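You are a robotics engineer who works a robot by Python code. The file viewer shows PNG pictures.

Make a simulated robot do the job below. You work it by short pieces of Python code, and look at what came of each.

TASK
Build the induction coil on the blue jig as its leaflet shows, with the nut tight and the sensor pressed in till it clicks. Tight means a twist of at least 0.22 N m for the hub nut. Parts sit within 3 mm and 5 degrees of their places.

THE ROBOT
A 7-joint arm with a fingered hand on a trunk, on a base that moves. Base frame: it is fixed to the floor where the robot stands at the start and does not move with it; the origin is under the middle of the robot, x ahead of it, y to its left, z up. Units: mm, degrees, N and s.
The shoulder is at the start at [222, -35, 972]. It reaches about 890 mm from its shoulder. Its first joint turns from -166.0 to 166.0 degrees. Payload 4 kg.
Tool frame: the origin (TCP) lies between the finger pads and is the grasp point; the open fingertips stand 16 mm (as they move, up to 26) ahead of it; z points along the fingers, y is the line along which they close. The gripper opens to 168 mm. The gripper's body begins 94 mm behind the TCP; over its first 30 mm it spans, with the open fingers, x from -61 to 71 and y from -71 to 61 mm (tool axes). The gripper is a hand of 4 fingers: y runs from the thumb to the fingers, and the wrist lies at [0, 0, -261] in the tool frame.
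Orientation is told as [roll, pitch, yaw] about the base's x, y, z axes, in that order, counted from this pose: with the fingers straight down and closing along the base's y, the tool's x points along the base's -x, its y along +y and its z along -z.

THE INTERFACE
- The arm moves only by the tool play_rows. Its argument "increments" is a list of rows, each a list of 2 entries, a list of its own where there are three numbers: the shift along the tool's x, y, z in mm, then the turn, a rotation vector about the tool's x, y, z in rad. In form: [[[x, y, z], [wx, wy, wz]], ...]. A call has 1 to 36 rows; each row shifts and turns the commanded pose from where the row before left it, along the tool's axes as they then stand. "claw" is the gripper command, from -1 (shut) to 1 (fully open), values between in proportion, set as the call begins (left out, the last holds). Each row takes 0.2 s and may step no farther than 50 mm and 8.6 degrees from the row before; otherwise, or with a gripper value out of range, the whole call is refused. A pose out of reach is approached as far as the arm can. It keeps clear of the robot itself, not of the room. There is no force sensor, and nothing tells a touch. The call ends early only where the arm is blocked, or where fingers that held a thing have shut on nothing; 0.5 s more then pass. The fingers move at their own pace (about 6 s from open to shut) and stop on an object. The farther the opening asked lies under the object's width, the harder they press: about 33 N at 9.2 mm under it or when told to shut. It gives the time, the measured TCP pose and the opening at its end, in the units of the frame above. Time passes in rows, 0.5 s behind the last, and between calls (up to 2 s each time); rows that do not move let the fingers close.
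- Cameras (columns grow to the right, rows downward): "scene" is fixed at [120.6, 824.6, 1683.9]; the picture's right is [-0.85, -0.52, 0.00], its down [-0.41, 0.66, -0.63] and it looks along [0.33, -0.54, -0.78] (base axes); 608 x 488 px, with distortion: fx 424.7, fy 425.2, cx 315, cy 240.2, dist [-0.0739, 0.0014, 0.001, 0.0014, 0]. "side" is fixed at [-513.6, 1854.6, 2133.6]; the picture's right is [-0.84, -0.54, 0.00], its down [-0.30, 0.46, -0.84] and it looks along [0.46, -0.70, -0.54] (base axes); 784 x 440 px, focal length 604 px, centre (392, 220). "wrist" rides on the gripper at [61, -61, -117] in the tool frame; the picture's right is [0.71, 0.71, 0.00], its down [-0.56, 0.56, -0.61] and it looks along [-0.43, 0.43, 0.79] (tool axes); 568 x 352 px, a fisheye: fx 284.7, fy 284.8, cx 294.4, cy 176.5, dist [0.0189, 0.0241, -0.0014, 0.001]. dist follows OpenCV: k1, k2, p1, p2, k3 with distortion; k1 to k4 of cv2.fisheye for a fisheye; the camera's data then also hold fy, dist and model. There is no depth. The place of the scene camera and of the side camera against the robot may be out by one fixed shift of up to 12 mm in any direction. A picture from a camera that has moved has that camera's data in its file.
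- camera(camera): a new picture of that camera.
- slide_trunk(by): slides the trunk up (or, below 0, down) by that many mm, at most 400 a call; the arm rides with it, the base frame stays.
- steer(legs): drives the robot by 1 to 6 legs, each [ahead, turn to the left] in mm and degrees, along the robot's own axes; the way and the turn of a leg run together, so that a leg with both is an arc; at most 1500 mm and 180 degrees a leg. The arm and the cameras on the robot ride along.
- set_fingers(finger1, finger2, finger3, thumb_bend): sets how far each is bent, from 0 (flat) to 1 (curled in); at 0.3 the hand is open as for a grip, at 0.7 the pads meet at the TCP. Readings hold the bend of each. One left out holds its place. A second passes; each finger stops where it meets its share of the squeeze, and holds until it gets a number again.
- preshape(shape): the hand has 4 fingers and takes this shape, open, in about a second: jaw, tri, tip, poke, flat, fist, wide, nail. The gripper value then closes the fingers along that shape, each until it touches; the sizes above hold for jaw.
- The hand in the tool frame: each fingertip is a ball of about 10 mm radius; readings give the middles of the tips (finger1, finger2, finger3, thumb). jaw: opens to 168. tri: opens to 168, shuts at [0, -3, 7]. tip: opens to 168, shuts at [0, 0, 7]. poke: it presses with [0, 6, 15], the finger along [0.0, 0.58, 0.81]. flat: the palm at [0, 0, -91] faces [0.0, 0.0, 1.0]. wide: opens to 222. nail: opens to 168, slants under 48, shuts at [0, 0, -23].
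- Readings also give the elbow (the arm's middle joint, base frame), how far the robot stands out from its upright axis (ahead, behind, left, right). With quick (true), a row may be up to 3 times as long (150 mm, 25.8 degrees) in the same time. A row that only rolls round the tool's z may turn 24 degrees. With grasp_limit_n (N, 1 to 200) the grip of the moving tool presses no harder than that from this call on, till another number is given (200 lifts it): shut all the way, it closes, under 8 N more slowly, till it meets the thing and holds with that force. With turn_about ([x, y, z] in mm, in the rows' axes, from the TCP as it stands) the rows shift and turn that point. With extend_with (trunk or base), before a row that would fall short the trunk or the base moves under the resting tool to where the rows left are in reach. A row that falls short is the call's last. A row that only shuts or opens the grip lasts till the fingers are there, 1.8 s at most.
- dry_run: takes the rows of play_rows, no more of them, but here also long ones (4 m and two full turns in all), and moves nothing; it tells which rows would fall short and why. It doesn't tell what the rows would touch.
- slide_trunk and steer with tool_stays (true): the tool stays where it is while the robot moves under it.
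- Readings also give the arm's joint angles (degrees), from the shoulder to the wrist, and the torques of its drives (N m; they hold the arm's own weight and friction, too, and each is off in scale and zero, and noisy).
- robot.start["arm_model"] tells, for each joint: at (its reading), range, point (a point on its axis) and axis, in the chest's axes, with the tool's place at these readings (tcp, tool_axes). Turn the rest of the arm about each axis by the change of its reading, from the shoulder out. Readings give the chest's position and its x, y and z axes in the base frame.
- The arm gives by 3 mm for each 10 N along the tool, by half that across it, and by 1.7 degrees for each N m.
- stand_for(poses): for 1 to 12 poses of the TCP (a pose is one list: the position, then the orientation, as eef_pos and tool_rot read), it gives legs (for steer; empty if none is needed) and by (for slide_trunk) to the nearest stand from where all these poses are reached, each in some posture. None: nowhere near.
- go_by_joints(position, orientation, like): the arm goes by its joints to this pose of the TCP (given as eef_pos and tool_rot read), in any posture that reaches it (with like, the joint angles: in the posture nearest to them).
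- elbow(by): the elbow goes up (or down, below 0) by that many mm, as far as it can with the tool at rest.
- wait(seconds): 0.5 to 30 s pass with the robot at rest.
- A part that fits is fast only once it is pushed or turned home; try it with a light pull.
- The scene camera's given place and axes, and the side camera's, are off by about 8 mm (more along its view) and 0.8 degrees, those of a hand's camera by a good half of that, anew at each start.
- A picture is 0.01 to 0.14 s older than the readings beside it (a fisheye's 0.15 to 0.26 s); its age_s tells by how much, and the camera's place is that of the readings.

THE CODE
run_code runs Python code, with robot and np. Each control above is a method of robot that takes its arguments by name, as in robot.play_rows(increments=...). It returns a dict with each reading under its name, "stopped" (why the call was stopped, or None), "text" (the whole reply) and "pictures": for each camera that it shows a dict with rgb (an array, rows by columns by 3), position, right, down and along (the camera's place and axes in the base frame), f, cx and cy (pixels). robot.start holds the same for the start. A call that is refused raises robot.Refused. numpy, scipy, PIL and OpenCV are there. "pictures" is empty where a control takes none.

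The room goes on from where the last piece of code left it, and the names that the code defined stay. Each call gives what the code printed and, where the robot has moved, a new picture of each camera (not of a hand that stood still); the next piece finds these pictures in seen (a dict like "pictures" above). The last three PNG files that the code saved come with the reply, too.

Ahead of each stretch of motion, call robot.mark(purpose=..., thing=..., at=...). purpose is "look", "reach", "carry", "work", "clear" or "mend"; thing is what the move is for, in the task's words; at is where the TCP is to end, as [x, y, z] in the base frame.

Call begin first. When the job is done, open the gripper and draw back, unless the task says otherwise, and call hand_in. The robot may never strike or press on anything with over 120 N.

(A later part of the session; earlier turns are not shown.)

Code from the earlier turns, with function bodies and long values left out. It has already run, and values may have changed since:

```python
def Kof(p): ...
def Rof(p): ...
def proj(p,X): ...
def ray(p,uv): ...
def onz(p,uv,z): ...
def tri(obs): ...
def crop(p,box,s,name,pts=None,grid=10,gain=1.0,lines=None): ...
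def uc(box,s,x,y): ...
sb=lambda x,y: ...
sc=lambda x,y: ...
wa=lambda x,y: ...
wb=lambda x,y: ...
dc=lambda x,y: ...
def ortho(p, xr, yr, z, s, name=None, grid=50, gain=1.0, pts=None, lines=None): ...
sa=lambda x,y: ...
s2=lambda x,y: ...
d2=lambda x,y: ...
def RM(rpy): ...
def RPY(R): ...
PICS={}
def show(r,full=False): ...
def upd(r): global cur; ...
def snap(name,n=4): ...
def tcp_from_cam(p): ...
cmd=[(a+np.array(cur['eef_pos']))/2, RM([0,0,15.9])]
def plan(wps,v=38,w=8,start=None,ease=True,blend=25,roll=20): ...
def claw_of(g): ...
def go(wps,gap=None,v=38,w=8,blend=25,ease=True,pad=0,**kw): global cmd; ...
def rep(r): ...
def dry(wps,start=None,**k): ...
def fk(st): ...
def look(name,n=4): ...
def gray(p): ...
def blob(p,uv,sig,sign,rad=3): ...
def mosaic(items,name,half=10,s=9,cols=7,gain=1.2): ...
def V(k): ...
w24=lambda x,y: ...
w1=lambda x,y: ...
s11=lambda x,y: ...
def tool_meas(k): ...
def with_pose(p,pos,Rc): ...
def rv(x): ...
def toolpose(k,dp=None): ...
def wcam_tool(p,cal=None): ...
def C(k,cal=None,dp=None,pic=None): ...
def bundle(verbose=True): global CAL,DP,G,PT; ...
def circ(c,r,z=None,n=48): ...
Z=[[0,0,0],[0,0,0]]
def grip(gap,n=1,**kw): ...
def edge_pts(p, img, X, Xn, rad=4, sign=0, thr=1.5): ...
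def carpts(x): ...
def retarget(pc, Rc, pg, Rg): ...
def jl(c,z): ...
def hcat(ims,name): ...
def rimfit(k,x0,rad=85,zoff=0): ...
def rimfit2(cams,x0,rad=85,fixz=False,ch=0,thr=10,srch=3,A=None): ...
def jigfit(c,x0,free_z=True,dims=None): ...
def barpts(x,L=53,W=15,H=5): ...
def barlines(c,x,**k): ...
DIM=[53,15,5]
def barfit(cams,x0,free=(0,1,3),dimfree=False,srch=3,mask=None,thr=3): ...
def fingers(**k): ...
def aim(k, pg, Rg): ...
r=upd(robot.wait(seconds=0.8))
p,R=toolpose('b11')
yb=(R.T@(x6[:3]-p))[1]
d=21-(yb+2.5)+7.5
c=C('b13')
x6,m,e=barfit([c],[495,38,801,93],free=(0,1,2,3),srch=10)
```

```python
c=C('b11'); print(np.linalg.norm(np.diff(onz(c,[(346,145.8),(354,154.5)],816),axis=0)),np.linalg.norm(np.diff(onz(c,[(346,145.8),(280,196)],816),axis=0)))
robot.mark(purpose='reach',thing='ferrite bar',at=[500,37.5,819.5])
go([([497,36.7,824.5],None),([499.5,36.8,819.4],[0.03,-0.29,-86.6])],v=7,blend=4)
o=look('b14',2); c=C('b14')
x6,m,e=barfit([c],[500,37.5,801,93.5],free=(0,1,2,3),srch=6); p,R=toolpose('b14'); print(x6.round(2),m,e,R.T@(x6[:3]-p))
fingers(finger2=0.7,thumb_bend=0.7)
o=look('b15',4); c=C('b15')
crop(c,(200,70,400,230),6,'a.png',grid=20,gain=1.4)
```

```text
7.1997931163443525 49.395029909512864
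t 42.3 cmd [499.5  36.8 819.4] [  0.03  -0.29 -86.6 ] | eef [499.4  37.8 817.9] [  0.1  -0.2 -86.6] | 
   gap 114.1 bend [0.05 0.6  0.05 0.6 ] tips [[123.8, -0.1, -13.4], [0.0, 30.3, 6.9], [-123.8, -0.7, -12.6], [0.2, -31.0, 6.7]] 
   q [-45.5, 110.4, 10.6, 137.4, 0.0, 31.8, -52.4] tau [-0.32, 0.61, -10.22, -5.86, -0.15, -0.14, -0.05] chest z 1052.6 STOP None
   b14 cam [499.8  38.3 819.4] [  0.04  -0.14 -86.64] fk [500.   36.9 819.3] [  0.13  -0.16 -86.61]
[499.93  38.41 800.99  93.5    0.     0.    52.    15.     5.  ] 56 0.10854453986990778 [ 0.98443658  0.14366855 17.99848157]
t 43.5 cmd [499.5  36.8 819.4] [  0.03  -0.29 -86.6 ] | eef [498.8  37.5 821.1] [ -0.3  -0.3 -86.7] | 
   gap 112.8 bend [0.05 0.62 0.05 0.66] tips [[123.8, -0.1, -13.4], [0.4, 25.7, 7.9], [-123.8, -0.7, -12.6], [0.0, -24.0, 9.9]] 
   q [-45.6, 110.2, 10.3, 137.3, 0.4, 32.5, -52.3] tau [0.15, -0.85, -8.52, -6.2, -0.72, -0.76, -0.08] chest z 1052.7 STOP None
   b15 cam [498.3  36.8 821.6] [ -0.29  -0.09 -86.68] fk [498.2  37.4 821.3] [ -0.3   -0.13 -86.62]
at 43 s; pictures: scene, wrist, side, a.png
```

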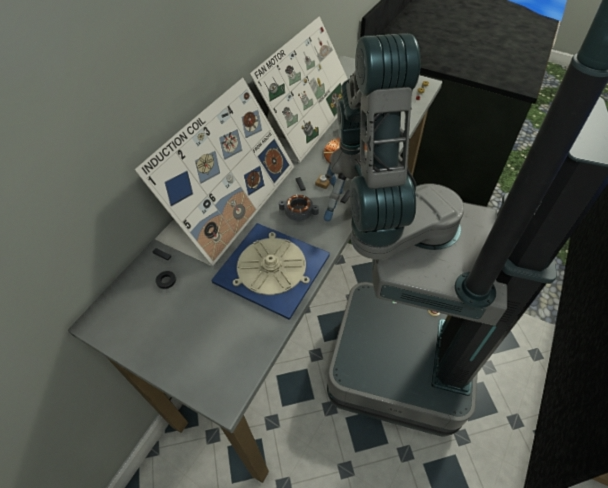

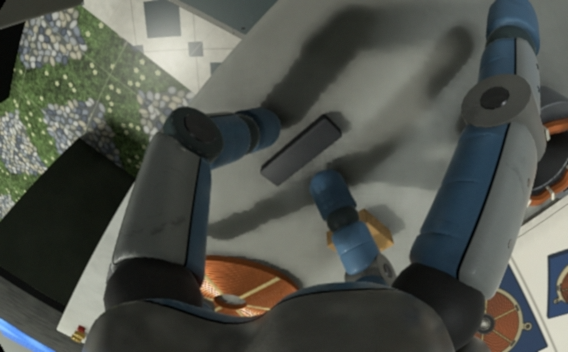

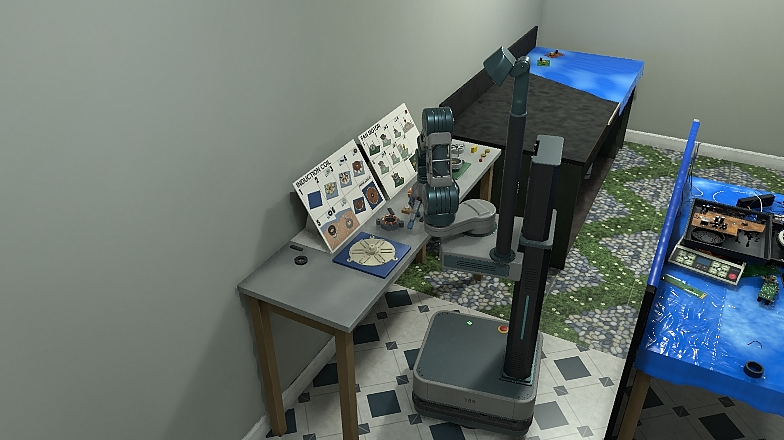

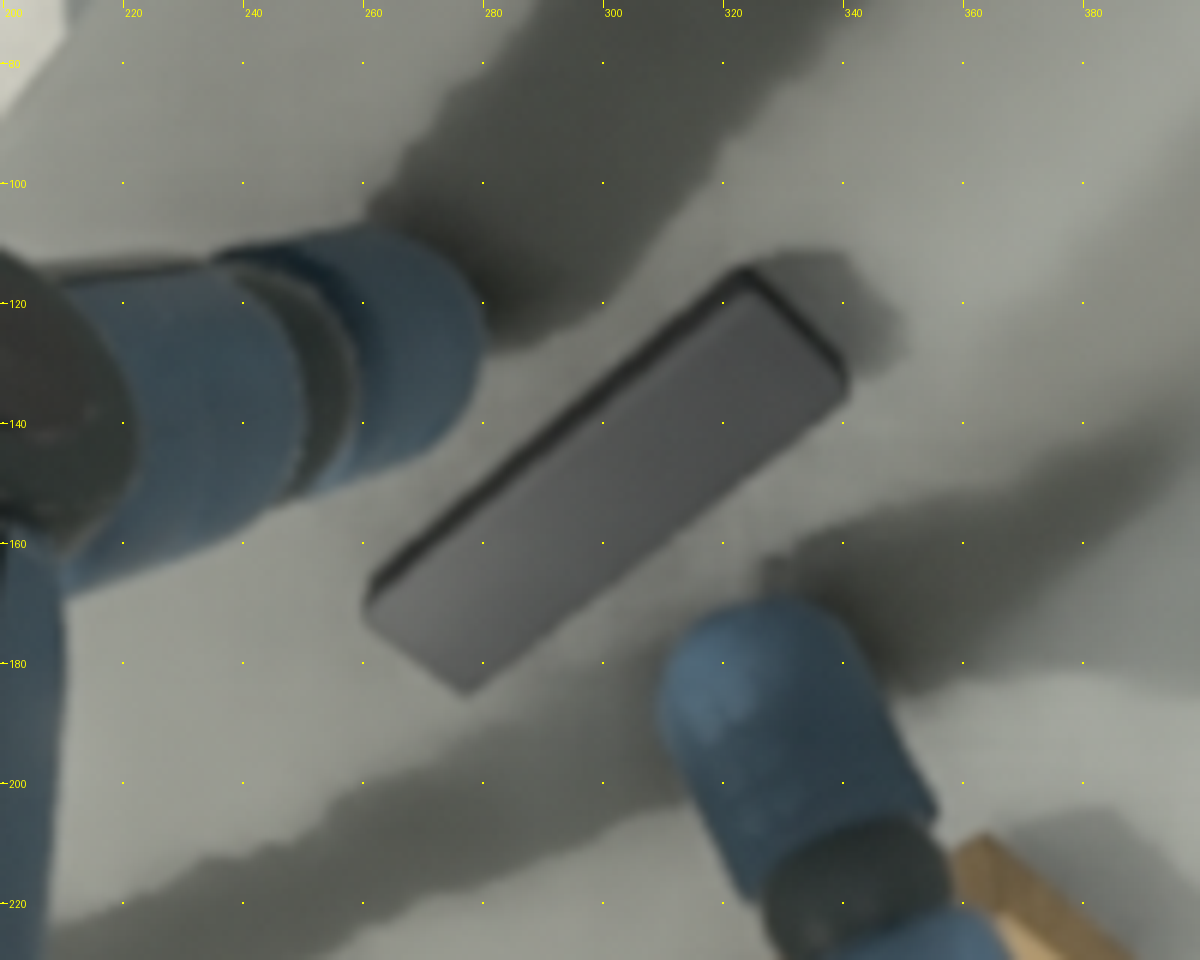

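```python
go([(cmd[0]+[0,0,2.6],None)],v=3)
fingers(finger2=0.7,thumb_bend=0.7)
o=look('b16',4); c=C('b16')
crop(c,(200,70,400,230),6,'a.png',grid=20,gain=1.4)
```

```text
t 44.2 cmd [499.5  36.8 822. ] [  0.03  -0.29 -86.6 ] | eef [500.6  37.9 821.5] [  0.1  -0.2 -86.6] | 
   gap 112.1 bend [0.05 0.64 0.05 0.69] tips [[123.8, -0.1, -13.4], [-0.6, 21.5, 8.1], [-123.8, -0.7, -12.6], [0.0, -16.7, 10.5]] 
   q [-45.5, 110.2, 10.0, 137.2, 0.0, 32.6, -52.2] tau [0.17, 0.84, -10.66, -5.91, -0.15, -0.15, -0.14] chest z 1052.5 STOP None
t 45.5 cmd [499.5  36.8 822. ] [  0.03  -0.29 -86.6 ] | eef [500.7  37.9 821.9] [  0.2  -0.2 -86.6] | 
   gap 110.6 bend [0.05 0.66 0.05 0.7 ] tips [[123.8, -0.1, -13.4], [0.3, 16.4, 8.8], [-123.8, -0.7, -12.6], [0.0, -8.2, 6.0]] 
   q [-45.5, 110.3, 10.0, 137.3, 0.0, 32.6, -52.2] tau [0.24, 0.44, -10.12, -5.77, 0.07, 0.16, -0.11] chest z 1052.6 STOP None
   b16 cam [500.1  37.3 823.3] [  0.14  -0.11 -86.64] fk [500.2  37.4 822.5] [  0.07  -0.08 -86.71]
at 45 s; pictures: scene, wrist, side, a.png
```

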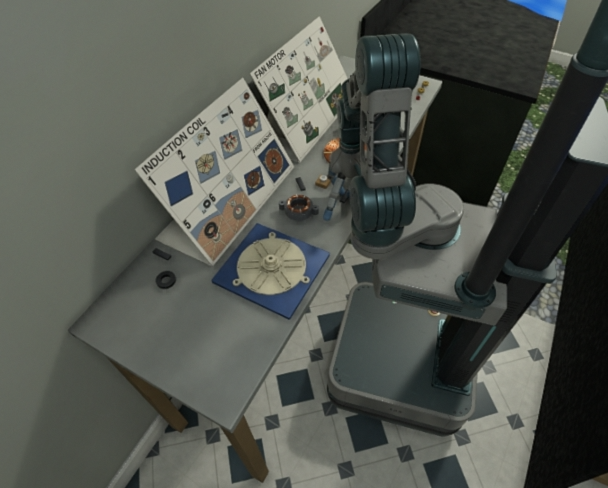

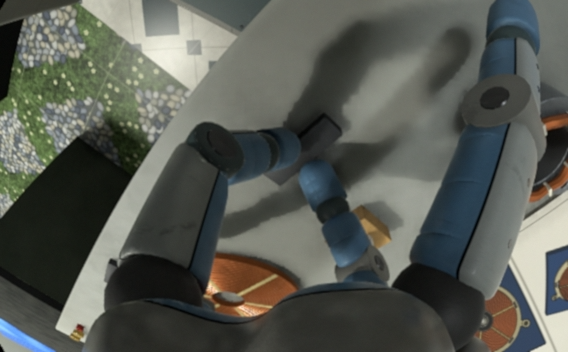

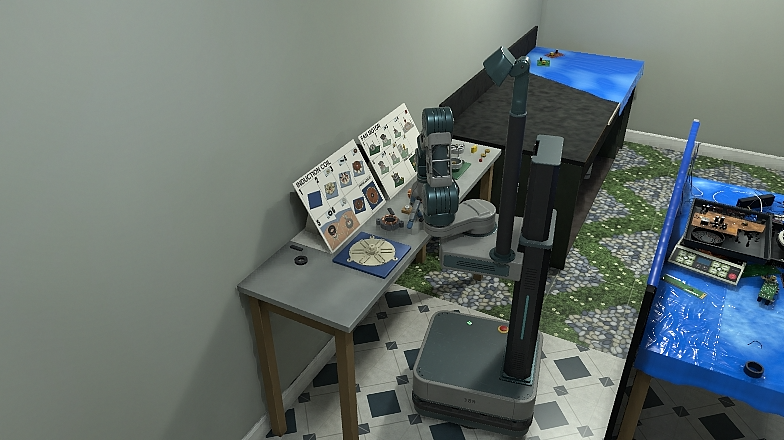

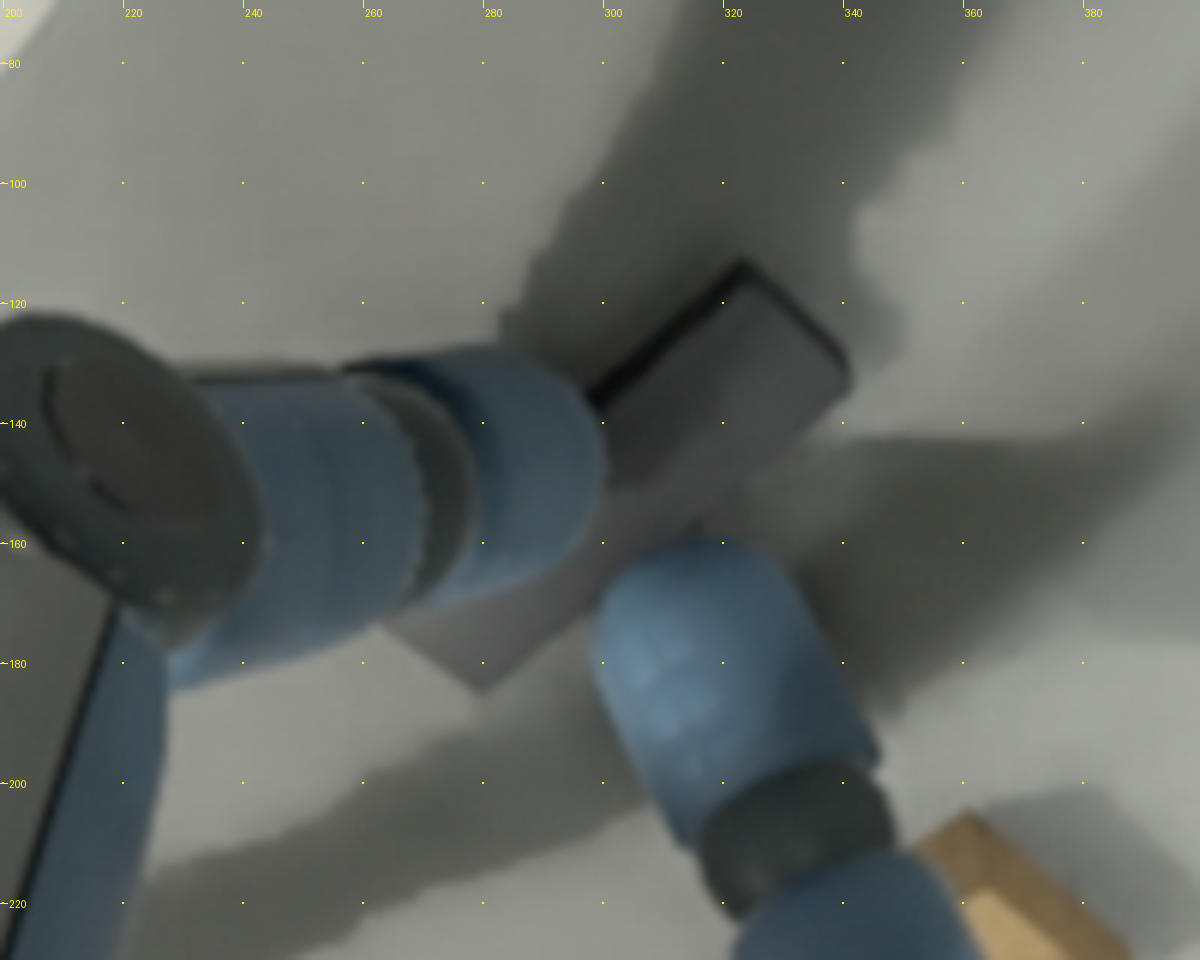

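```python
robot.mark(purpose='mend',thing='ferrite bar',at=[501,38,852])
fingers(finger2=0.6,thumb_bend=0.6)
go([(cmd[0]+[0,0,32],None)],v=16)
r=upd(robot.preshape(shape='tip')); rep(r)
robot.mark(purpose='reach',thing='ferrite bar',at=[501,38,819])
grip(28,n=2)
go([(cmd[0]+[0,0,-24],None)],v=5,pad=1)
o=look('b17',4); c=C('b17')
x6,m,e=barfit([c],[501,37.5,801,93.5],free=(0,1,2,3),srch=6); p,R=toolpose('b17'); print(x6.round(2),m,e,R.T@(x6[:3]-p))
crop(c,(200,70,400,230),6,'a.png',grid=20,gain=1.4,lines=barlines(c,x6[:6],L=52))
```

```text
t 46.8 cmd [499.5  36.8 822. ] [  0.03  -0.29 -86.6 ] | eef [500.5  37.9 821.5] [  0.1  -0.2 -86.6] | 
   gap 111.4 bend [0.05 0.63 0.05 0.65] tips [[123.8, -0.1, -13.4], [-0.3, 22.0, 9.0], [-123.8, -0.7, -12.6], [0.3, -18.9, 5.6]] 
   q [-45.5, 110.3, 10.0, 137.3, 0.0, 32.5, -52.3] tau [0.27, 0.19, -10.35, -6.24, -0.08, -0.04, -0.1] chest z 1052.6 STOP None
t 47.9 cmd [499.5  36.8 854. ] [  0.03  -0.29 -86.6 ] | eef [499.3  37.7 853.7] [  0.2  -0.2 -86.6] | 
   gap 114.1 bend [0.05 0.6  0.05 0.6 ] tips [[123.8, -0.1, -13.4], [-0.2, 28.0, 9.1], [-123.8, -0.7, -12.6], [0.3, -30.2, 5.7]] 
   q [-45.6, 110.5, 4.0, 136.2, 0.0, 39.5, -52.4] tau [0.65, -0.07, -9.09, -7.37, -0.02, 0.09, -0.11] chest z 1052.6 STOP None
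t 48.8 cmd [499.5  36.8 854. ] [  0.03  -0.29 -86.6 ] | eef [499.4  37.5 853.8] [  0.1  -0.2 -86.6] | 
   gap 168.2 bend [0.05 0.31 0.05 0.3 ] tips [[123.8, -0.1, -13.4], [-0.1, 91.2, 6.4], [-123.8, -0.7, -12.6], [0.4, -92.1, 8.3]] 
   q [-45.6, 110.5, 4.1, 136.2, 0.0, 39.6, -52.4] tau [0.14, 0.22, -9.31, -6.94, -0.05, -0.05, -0.08] chest z 1052.6 STOP None
t 51.7 cmd [499.5  36.8 854. ] [  0.03  -0.29 -86.6 ] | eef [499.4  37.5 853.8] [  0.1  -0.2 -86.6] | 
   gap 29.1 bend [0.06 0.65 0.06 0.63] tips [[121.9, -0.2, -11.4], [0.4, 20.3, 4.9], [-122.8, -0.3, -11.5], [-0.2, -22.4, 5.8]] 
   q [-45.6, 110.5, 4.1, 136.2, 0.0, 39.6, -52.4] tau [0.26, 0.2, -9.4, -7.0, -0.06, -0.04, -0.1] chest z 1052.6 STOP None
t 53.3 cmd [499.5  36.8 830. ] [  0.03  -0.29 -86.6 ] | eef [498.9  37.8 829.3] [  0.1  -0.2 -86.6] | 
   gap 29.1 bend [0.05 0.63 0.05 0.63] tips [[124.1, -0.3, -11.4], [0.2, 22.6, 6.2], [-123.9, 0.1, -13.8], [-0.4, -23.4, 5.5]] 
   q [-45.1, 109.9, 8.3, 137.5, 0.0, 34.1, -52.2] tau [0.02, 0.0, -10.02, -6.13, -0.11, -0.11, -0.06] chest z 1052.6 STOP None
   b17 cam [500.4  37.6 830.5] [  0.15  -0.05 -86.61] fk [500.   38.2 829.7] [  0.07  -0.08 -86.71]
[503.1   38.41 800.73  95.16   0.     0.    52.    15.     5.  ] 56 0.10416986754703839 [ 0.31209631  3.23893283 29.06347053]
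at 53 s; pictures: scene, wrist, side, a.png
```

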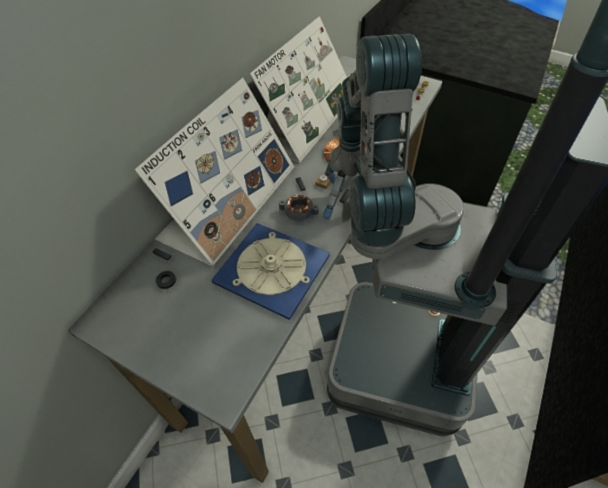

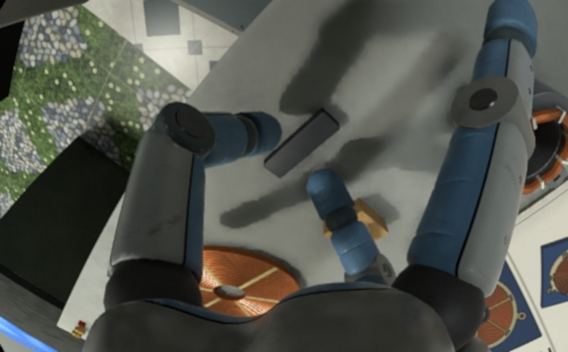

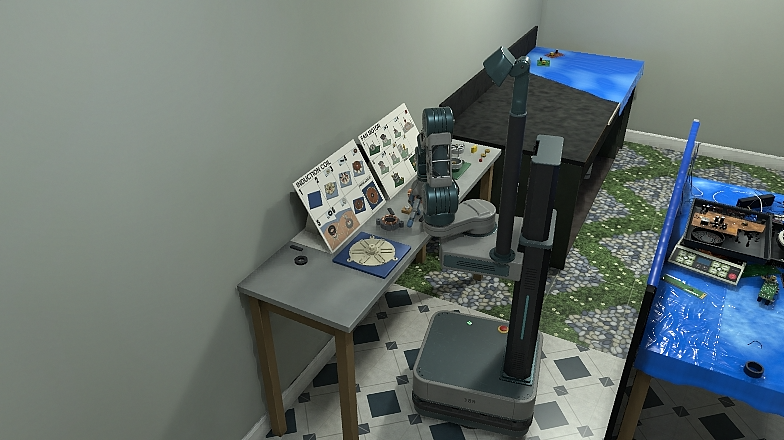

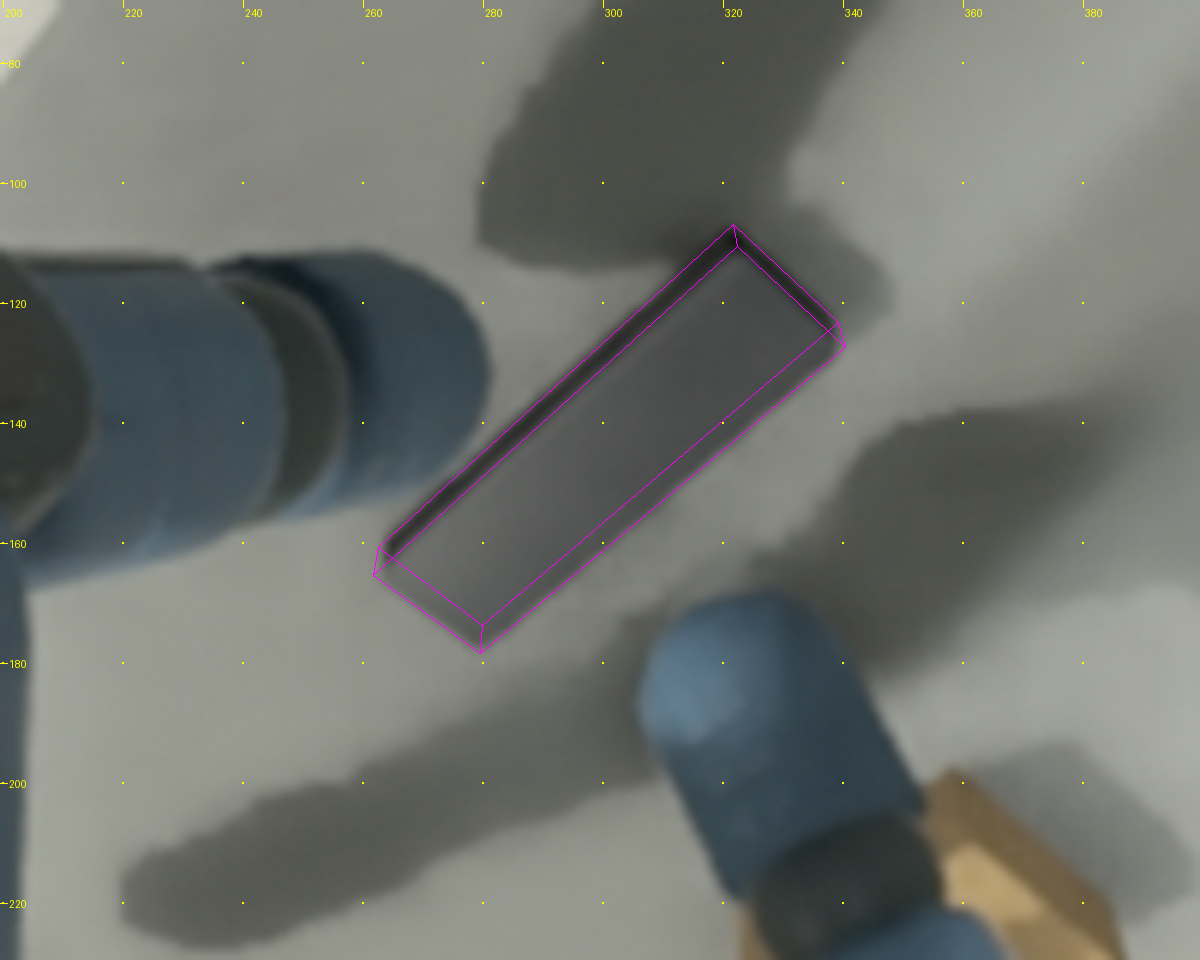

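```python
pg,Rg=aim('b17',[x6[0],x6[1],x6[2]+17.1],[0,0,x6[3]-180])
go([(pg+[0,0,6],Rg),(pg,None)],v=5,blend=3)
o=look('b18',2); c=C('b18')
x7,m,e=barfit([c],x6[:4],free=(0,1,2,3),srch=4); p,R=toolpose('b18'); print(x7.round(2),m,e,R.T@(x7[:3]-p))
grip(0,grasp_limit_n=5)
o=look('b19',4); c=C('b19')
crop(c,(200,70,400,230),6,'a.png',grid=20,gain=1.4)
```

```text
t 54.4 cmd [502.8  37.2 818. ] [ -0.08  -0.18 -84.8 ] | eef [501.4  38.2 817.9] [  0.1  -0.1 -84.8] | 
   gap 29.1 bend [0.05 0.63 0.05 0.63] tips [[124.1, -0.3, -11.4], [0.2, 22.6, 6.2], [-123.9, 0.1, -13.8], [-0.4, -23.4, 5.5]] 
   q [-44.9, 109.2, 10.7, 137.4, 0.0, 31.7, -53.5] tau [0.0, 0.44, -10.59, -5.81, -0.1, -0.11, -0.08] chest z 1052.6 STOP None
   b18 cam [503.8  38.8 817.5] [  0.01  -0.11 -84.75] fk [503.7  37.9 818.8] [  0.12  -0.16 -84.91]
[503.19  38.55 800.37  95.14   0.     0.    52.    15.     5.  ] 56 0.19378785153805003 [ 0.4069106  0.060327  17.909061 ]
t 55.9 cmd [502.8  37.2 818. ] [ -0.08  -0.18 -84.8 ] | eef [501.3  38.1 818.2] [  0.1  -0.1 -84.8] | 
   gap 7.9 bend [0.11 0.68 0.11 0.68] tips [[116.9, -0.1, -6.3], [-0.1, 13.2, 6.9], [-117.6, 0.0, -6.9], [-0.5, -13.9, 7.6]] 
   q [-44.9, 109.2, 10.7, 137.4, 0.0, 31.7, -53.5] tau [0.16, 0.39, -9.68, -5.56, -0.03, 0.01, -0.11] chest z 1052.7 STOP None
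   b19 cam [503.7  38.8 817.8] [  0.04  -0.14 -84.77] fk [503.6  37.8 819. ] [  0.13  -0.17 -84.91]
at 56 s; pictures: scene, wrist, side, a.png
```

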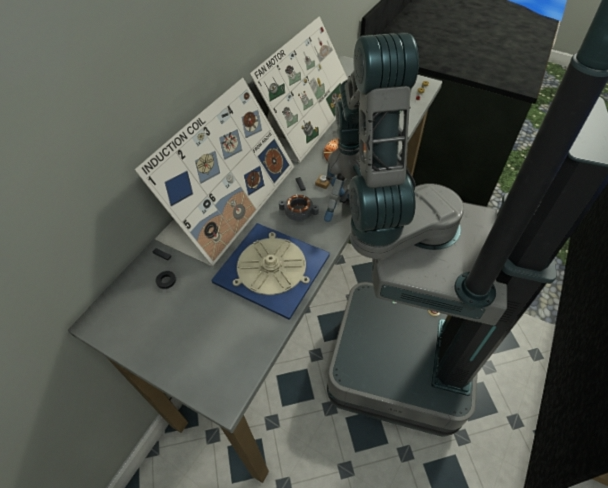

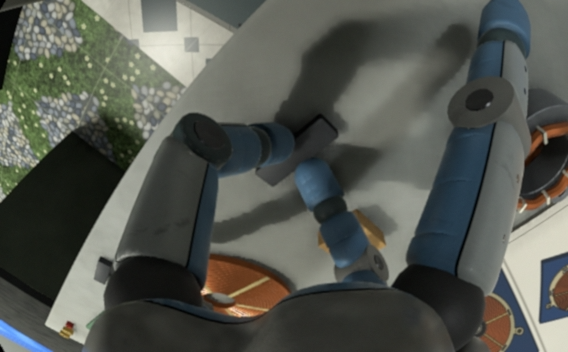

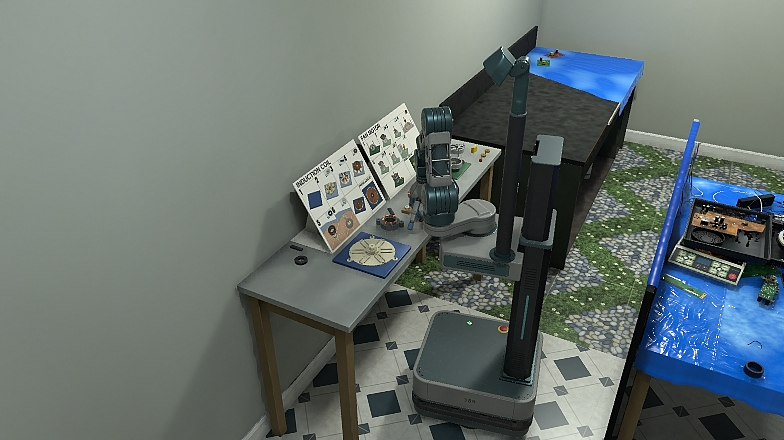

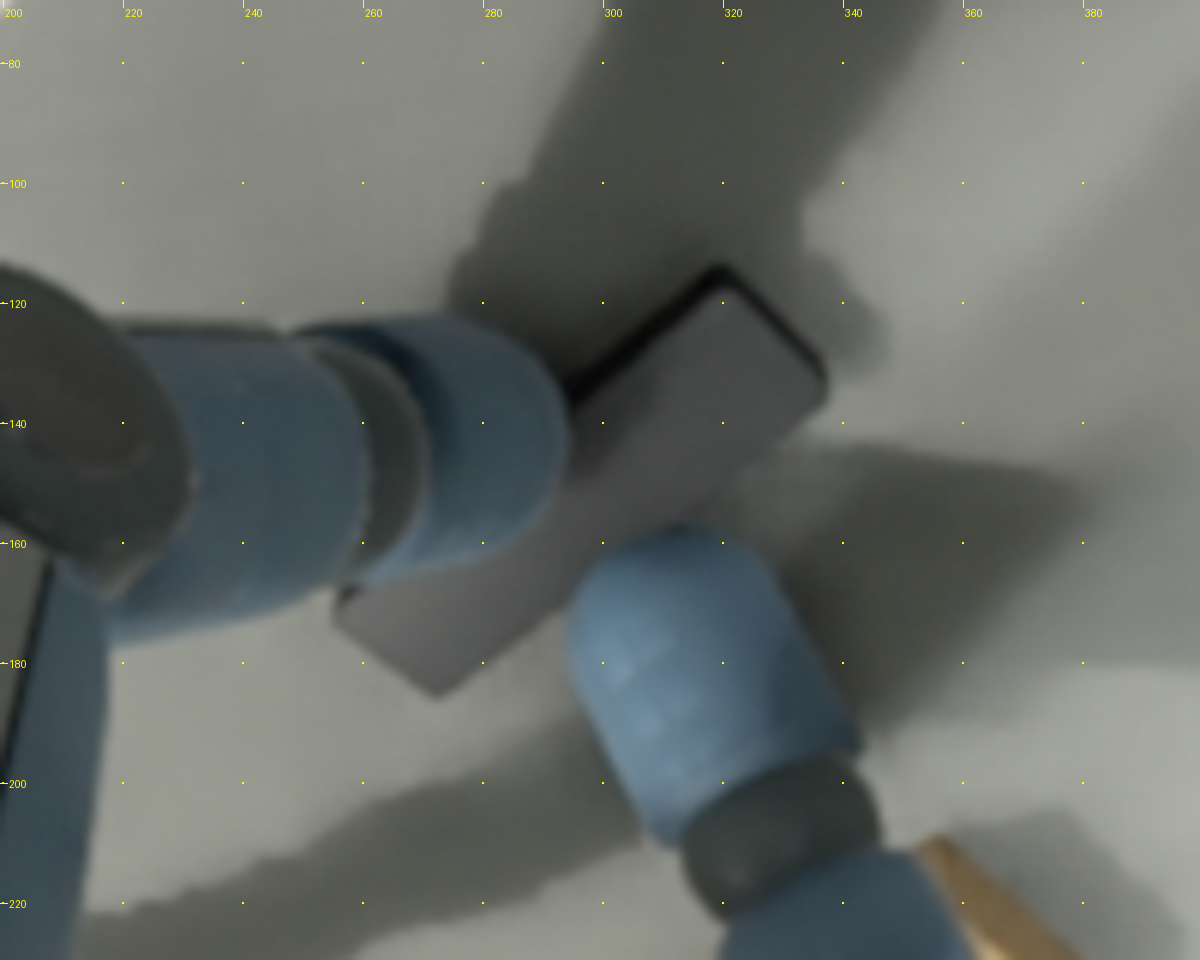

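```python
robot.mark(purpose='carry',thing='ferrite bar',at=[533,410,837])
go([(cmd[0]+[0,0,14],None)],v=5)
o=look('b20',4); c=C('b20')
crop(c,(200,70,400,230),6,'a.png',grid=20,gain=1.4)
```

```text
time_s: 57.3
eef_pos: [502.2, 37.0, 832.1]
tool_rot: [0.1, -0.1, -84.8]
finger_gap: 0.0
shape: tip
bend: [0.05, 0.71, 0.05, 0.7]
fingertips: [[123.9, 0.7, -11.9], [0.4, 8.4, 7.1], [-122.9, 0.1, -12.0], [0.3, -8.3, 6.6]]
joint angles: [-44.9, 109.3, 8.0, 137.0, 0.0, 34.8, -53.7]
joint torques: [0.76, -0.01, -9.65, -6.62, -0.08, -0.01, -0.11]
elbow: [371.8, 183.5, 1307.9]
joints allow a turn about the tool's z of: [80.0, -60.0]
trunk travel left (down, up): [-536.0, 54.0]
robot x, y, heading: [186.2, 79.5, 15.9]
stands out: [353.0, 255.0, 267.0, 267.0]
chest position: [187.8, 76.0, 1052.6]
chest axes: [[0.9618, 0.2738, 0.0], [-0.2738, 0.9618, 0.0], [0.0, 0.0, 1.0]]
stopped in row 4: the held thing left the tool; the commanded pose is now the measured one
t 57.3 cmd [502.8  37.2 832. ] [ -0.08  -0.18 -84.8 ] | eef [502.2  37.  832.1] [  0.1  -0.1 -84.8] | 
   gap 0.0 bend [0.05 0.71 0.05 0.7 ] tips [[123.9, 0.7, -11.9], [0.4, 8.4, 7.1], [-122.9, 0.1, -12.0], [0.3, -8.3, 6.6]] 
   q [-44.9, 109.3, 8.0, 137.0, 0.0, 34.8, -53.7] tau [0.76, -0.01, -9.65, -6.62, -0.08, -0.01, -0.11] chest z 1052.6 STOP stopped in row 4: the held thing left the tool; the commanded pose is now the measured one
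   b20 cam [503.  38. 832.] [  0.1   -0.07 -84.73] fk [503.3  37.6 832.7] [  0.12  -0.16 -84.81]
at 57 s; pictures: scene, wrist, side, a.png
```

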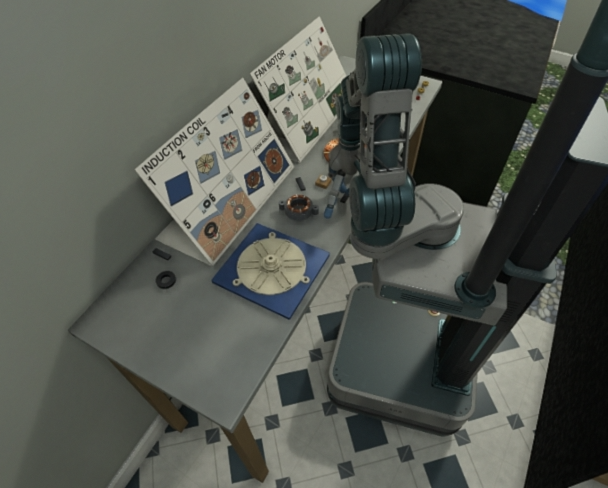

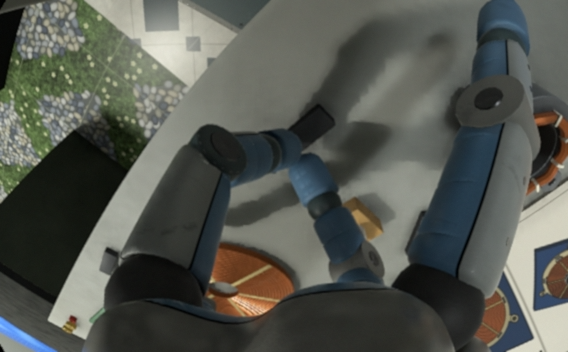

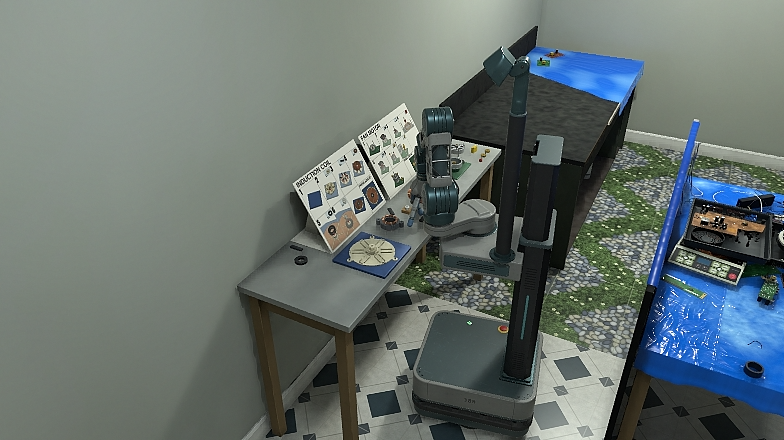

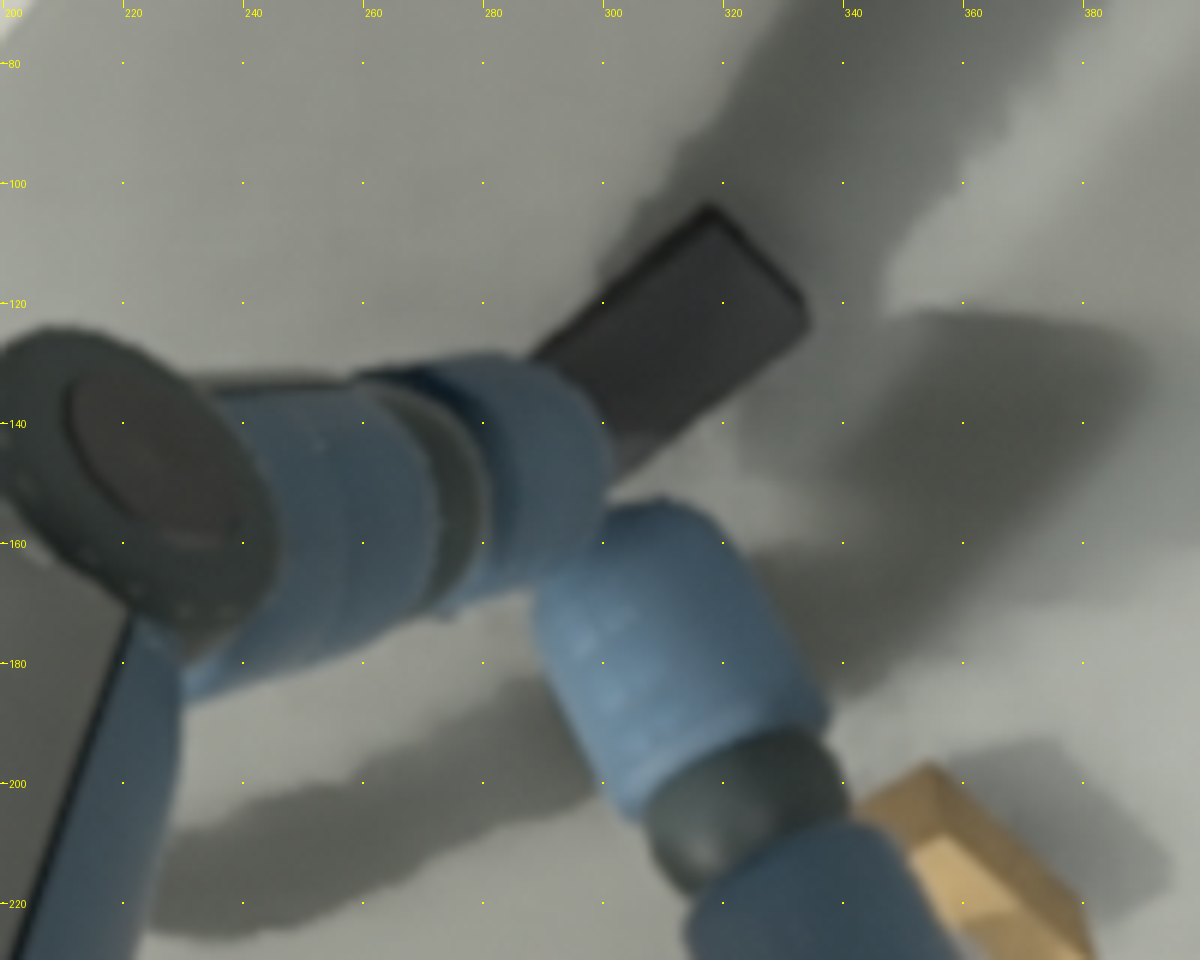

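```python
robot.mark(purpose='mend',thing='ferrite bar',at=[503,38,832])
fingers(finger1=0.8,finger2=0.05,finger3=0.55,thumb_bend=0.05)
o=look('f1',2)
r=upd(robot.wait(seconds=1.5)); rep(r)
o=look('f2',2)
hcat([crop(V(k),(60,0,540,320),1.5,None,grid=0,gain=1.3) for k in('f1','f2')],'a.png')
```

```text
t 58.6 cmd [502.8  37.2 832. ] [ -0.08  -0.18 -84.8 ] | eef [502.2  37.  832. ] [  0.1  -0.1 -84.8] | 
   gap 98.2 bend [0.18 0.64 0.17 0.68] tips [[108.7, -0.3, -1.0], [0.0, 19.3, 11.4], [-110.5, -0.8, -2.1], [0.2, -26.8, 13.0]] 
   q [-44.9, 109.3, 8.1, 137.0, 0.0, 34.8, -53.7] tau [0.23, 0.19, -9.99, -6.49, -0.04, -0.01, -0.09] chest z 1052.6 STOP None
   f1 cam [503.   38.  831.9] [  0.1   -0.08 -84.73] fk [503.1  37.9 832.3] [  0.06  -0.09 -84.81]
t 60.1 cmd [502.8  37.2 832. ] [ -0.08  -0.18 -84.8 ] | eef [502.2  37.  832. ] [  0.1  -0.1 -84.8] | 
   gap 95.4 bend [0.31 0.56 0.3  0.3 ] tips [[92.1, 0.7, 7.9], [0.5, 34.7, 14.6], [-92.6, -0.8, 7.0], [-0.5, -60.9, 17.6]] 
   q [-44.9, 109.3, 8.1, 137.0, 0.0, 34.8, -53.7] tau [0.19, 0.23, -10.01, -6.51, -0.04, -0.03, -0.09] chest z 1052.6 STOP None
   f2 cam [503.   38.  831.9] [  0.1   -0.07 -84.74] fk [503.1  37.9 832.3] [  0.06  -0.09 -84.81]
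at 60 s; pictures: scene, wrist, side, a.png
```

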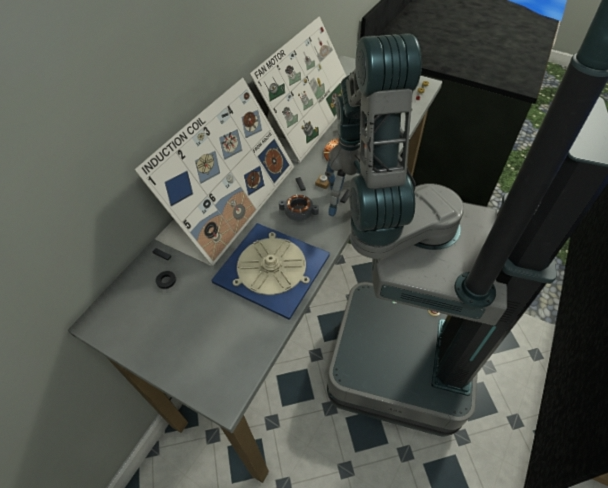

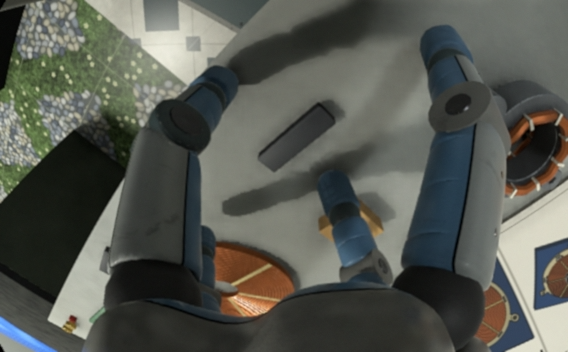

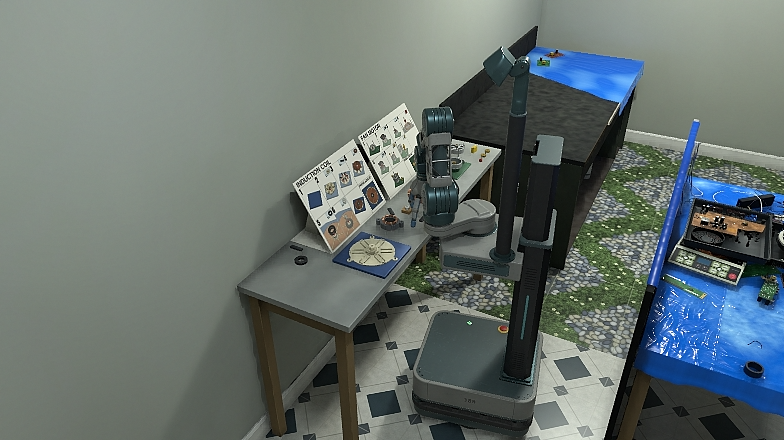

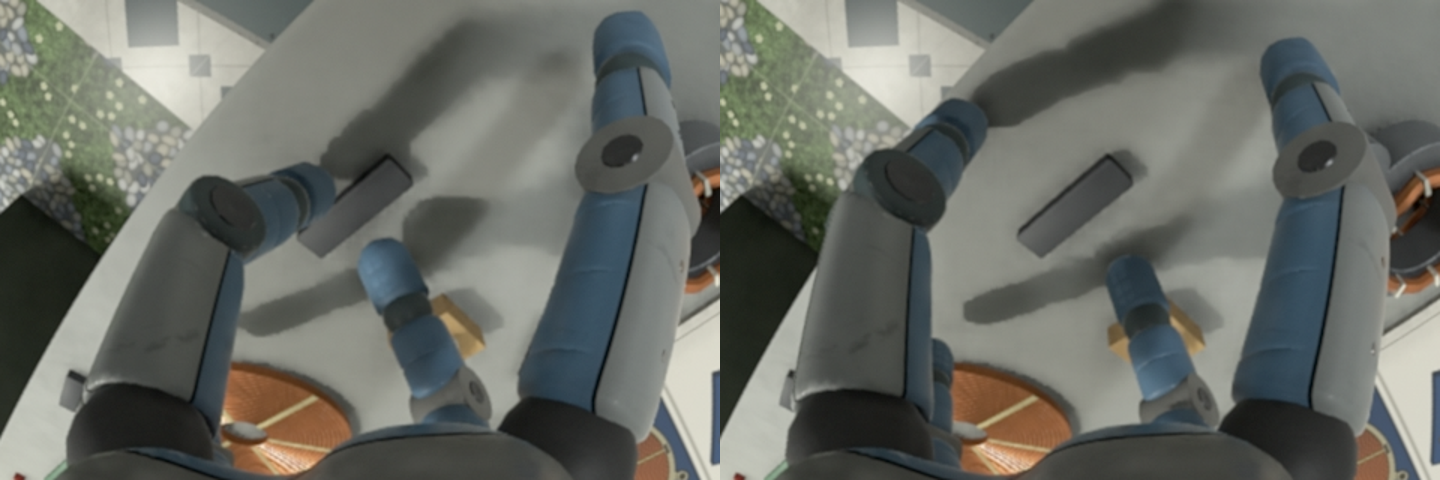

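```python
r=upd(robot.play_rows(increments=[Z]*6,grasp_limit_n=30)); rep(r)
o=look('f3',2)
```

```text
t 61.8 cmd [502.8  37.2 832. ] [ -0.08  -0.18 -84.8 ] | eef [504.1  37.6 831.7] [  1.   -0.3 -84.9] | 
   gap 92.9 bend [0.72 0.48 0.51 0.17] tips [[6.0, 0.0, 4.1], [-0.4, 53.5, 16.7], [-48.0, 0.0, 10.8], [0.0, -108.6, -0.2]] 
   q [-44.8, 109.8, 8.0, 137.3, -0.8, 34.0, -53.7] tau [1.12, 1.79, -10.34, -5.99, 1.74, 0.92, -0.22] chest z 1051.8 STOP None
   f3 cam [504.   37.5 830.1] [  0.94  -0.12 -84.91] fk [504.2  36.7 831.2] [  1.    -0.18 -84.96]
at 62 s; pictures: scene, wrist, side
```

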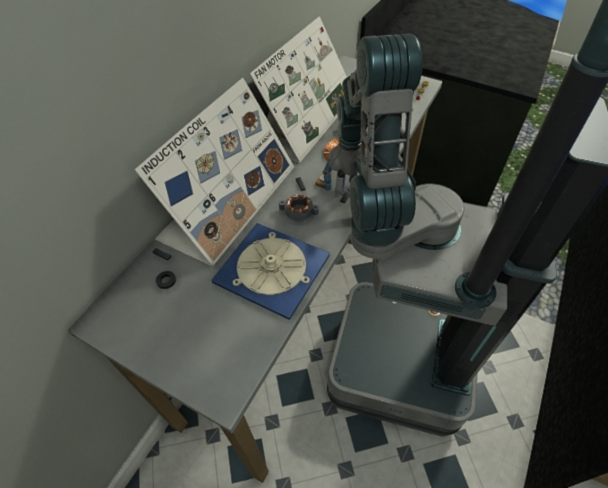

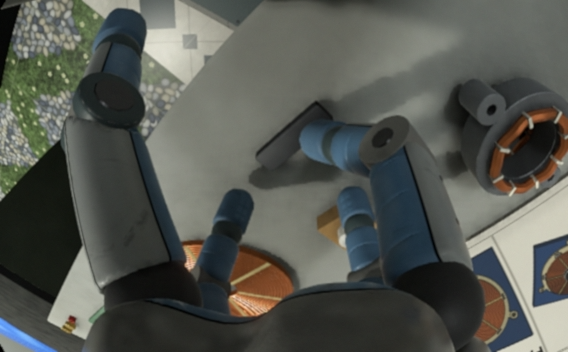

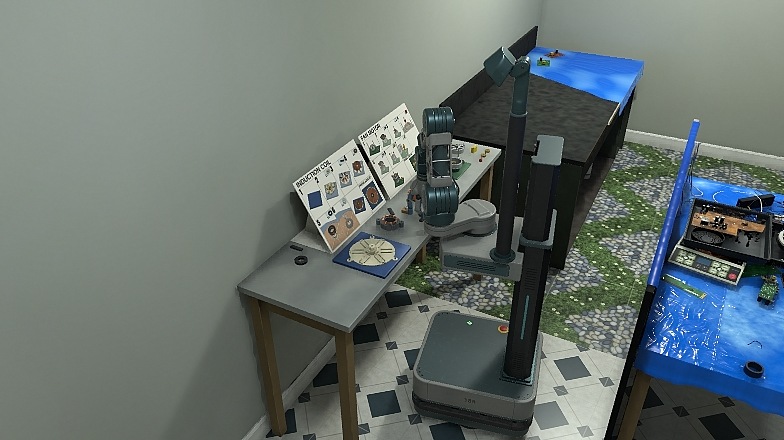

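```python
fingers(finger2=0.55)
go([(cmd[0]+[-5,0,12],None),(cmd[0]+[-5,0,32],None)],v=12)
o=look('f4',2)
hcat([crop(PICS[k]['scene'],(300,160,350,205),12,None,grid=0,gain=1.3) for k in('p0','f4')],'a.png')
c=C('f4'); crop(c,(0,0,568,352),2.4,'b.png',grid=20,pts=proj(c,[PT['sens'],PT['earN']]))
```

```text
t 63.1 cmd [502.8  37.2 832. ] [ -0.08  -0.18 -84.8 ] | eef [507.6  38.3 830.1] [  1.3  -0.1 -84.8] | 
   gap 94.4 bend [0.8  0.49 0.55 0.17] tips [[-8.4, -0.8, -9.6], [0.2, 52.6, 11.5], [-40.9, 0.0, 7.3], [-0.1, -109.2, -2.0]] 
   q [-44.8, 110.0, 8.0, 137.4, -1.3, 33.7, -53.8] tau [1.71, 2.98, -10.34, -4.68, 2.74, 1.55, -0.19] chest z 1052.3 STOP None
t 64.2 cmd [497.8  37.2 864. ] [ -0.08  -0.18 -84.8 ] | eef [504.6  38.7 862.6] [  2.1  -0.3 -84.3] | 
   gap 92.3 bend [0.8  0.46 0.55 0.19] tips [[-8.4, -0.8, -9.6], [0.4, 59.9, 9.0], [-40.9, 0.0, 7.3], [0.1, -107.2, 0.3]] 
   q [-45.0, 111.2, 1.7, 136.7, -2.0, 40.3, -54.7] tau [1.87, 5.0, -8.09, -3.08, 4.01, 3.49, -0.08] chest z 1052.3 STOP None
   f4 cam [504.8  38.  862.6] [  2.02  -0.26 -84.21] fk [503.1  40.3 862.7] [  1.99  -0.22 -84.3 ]
at 64 s; pictures: scene, wrist, side, a.png, b.png
```

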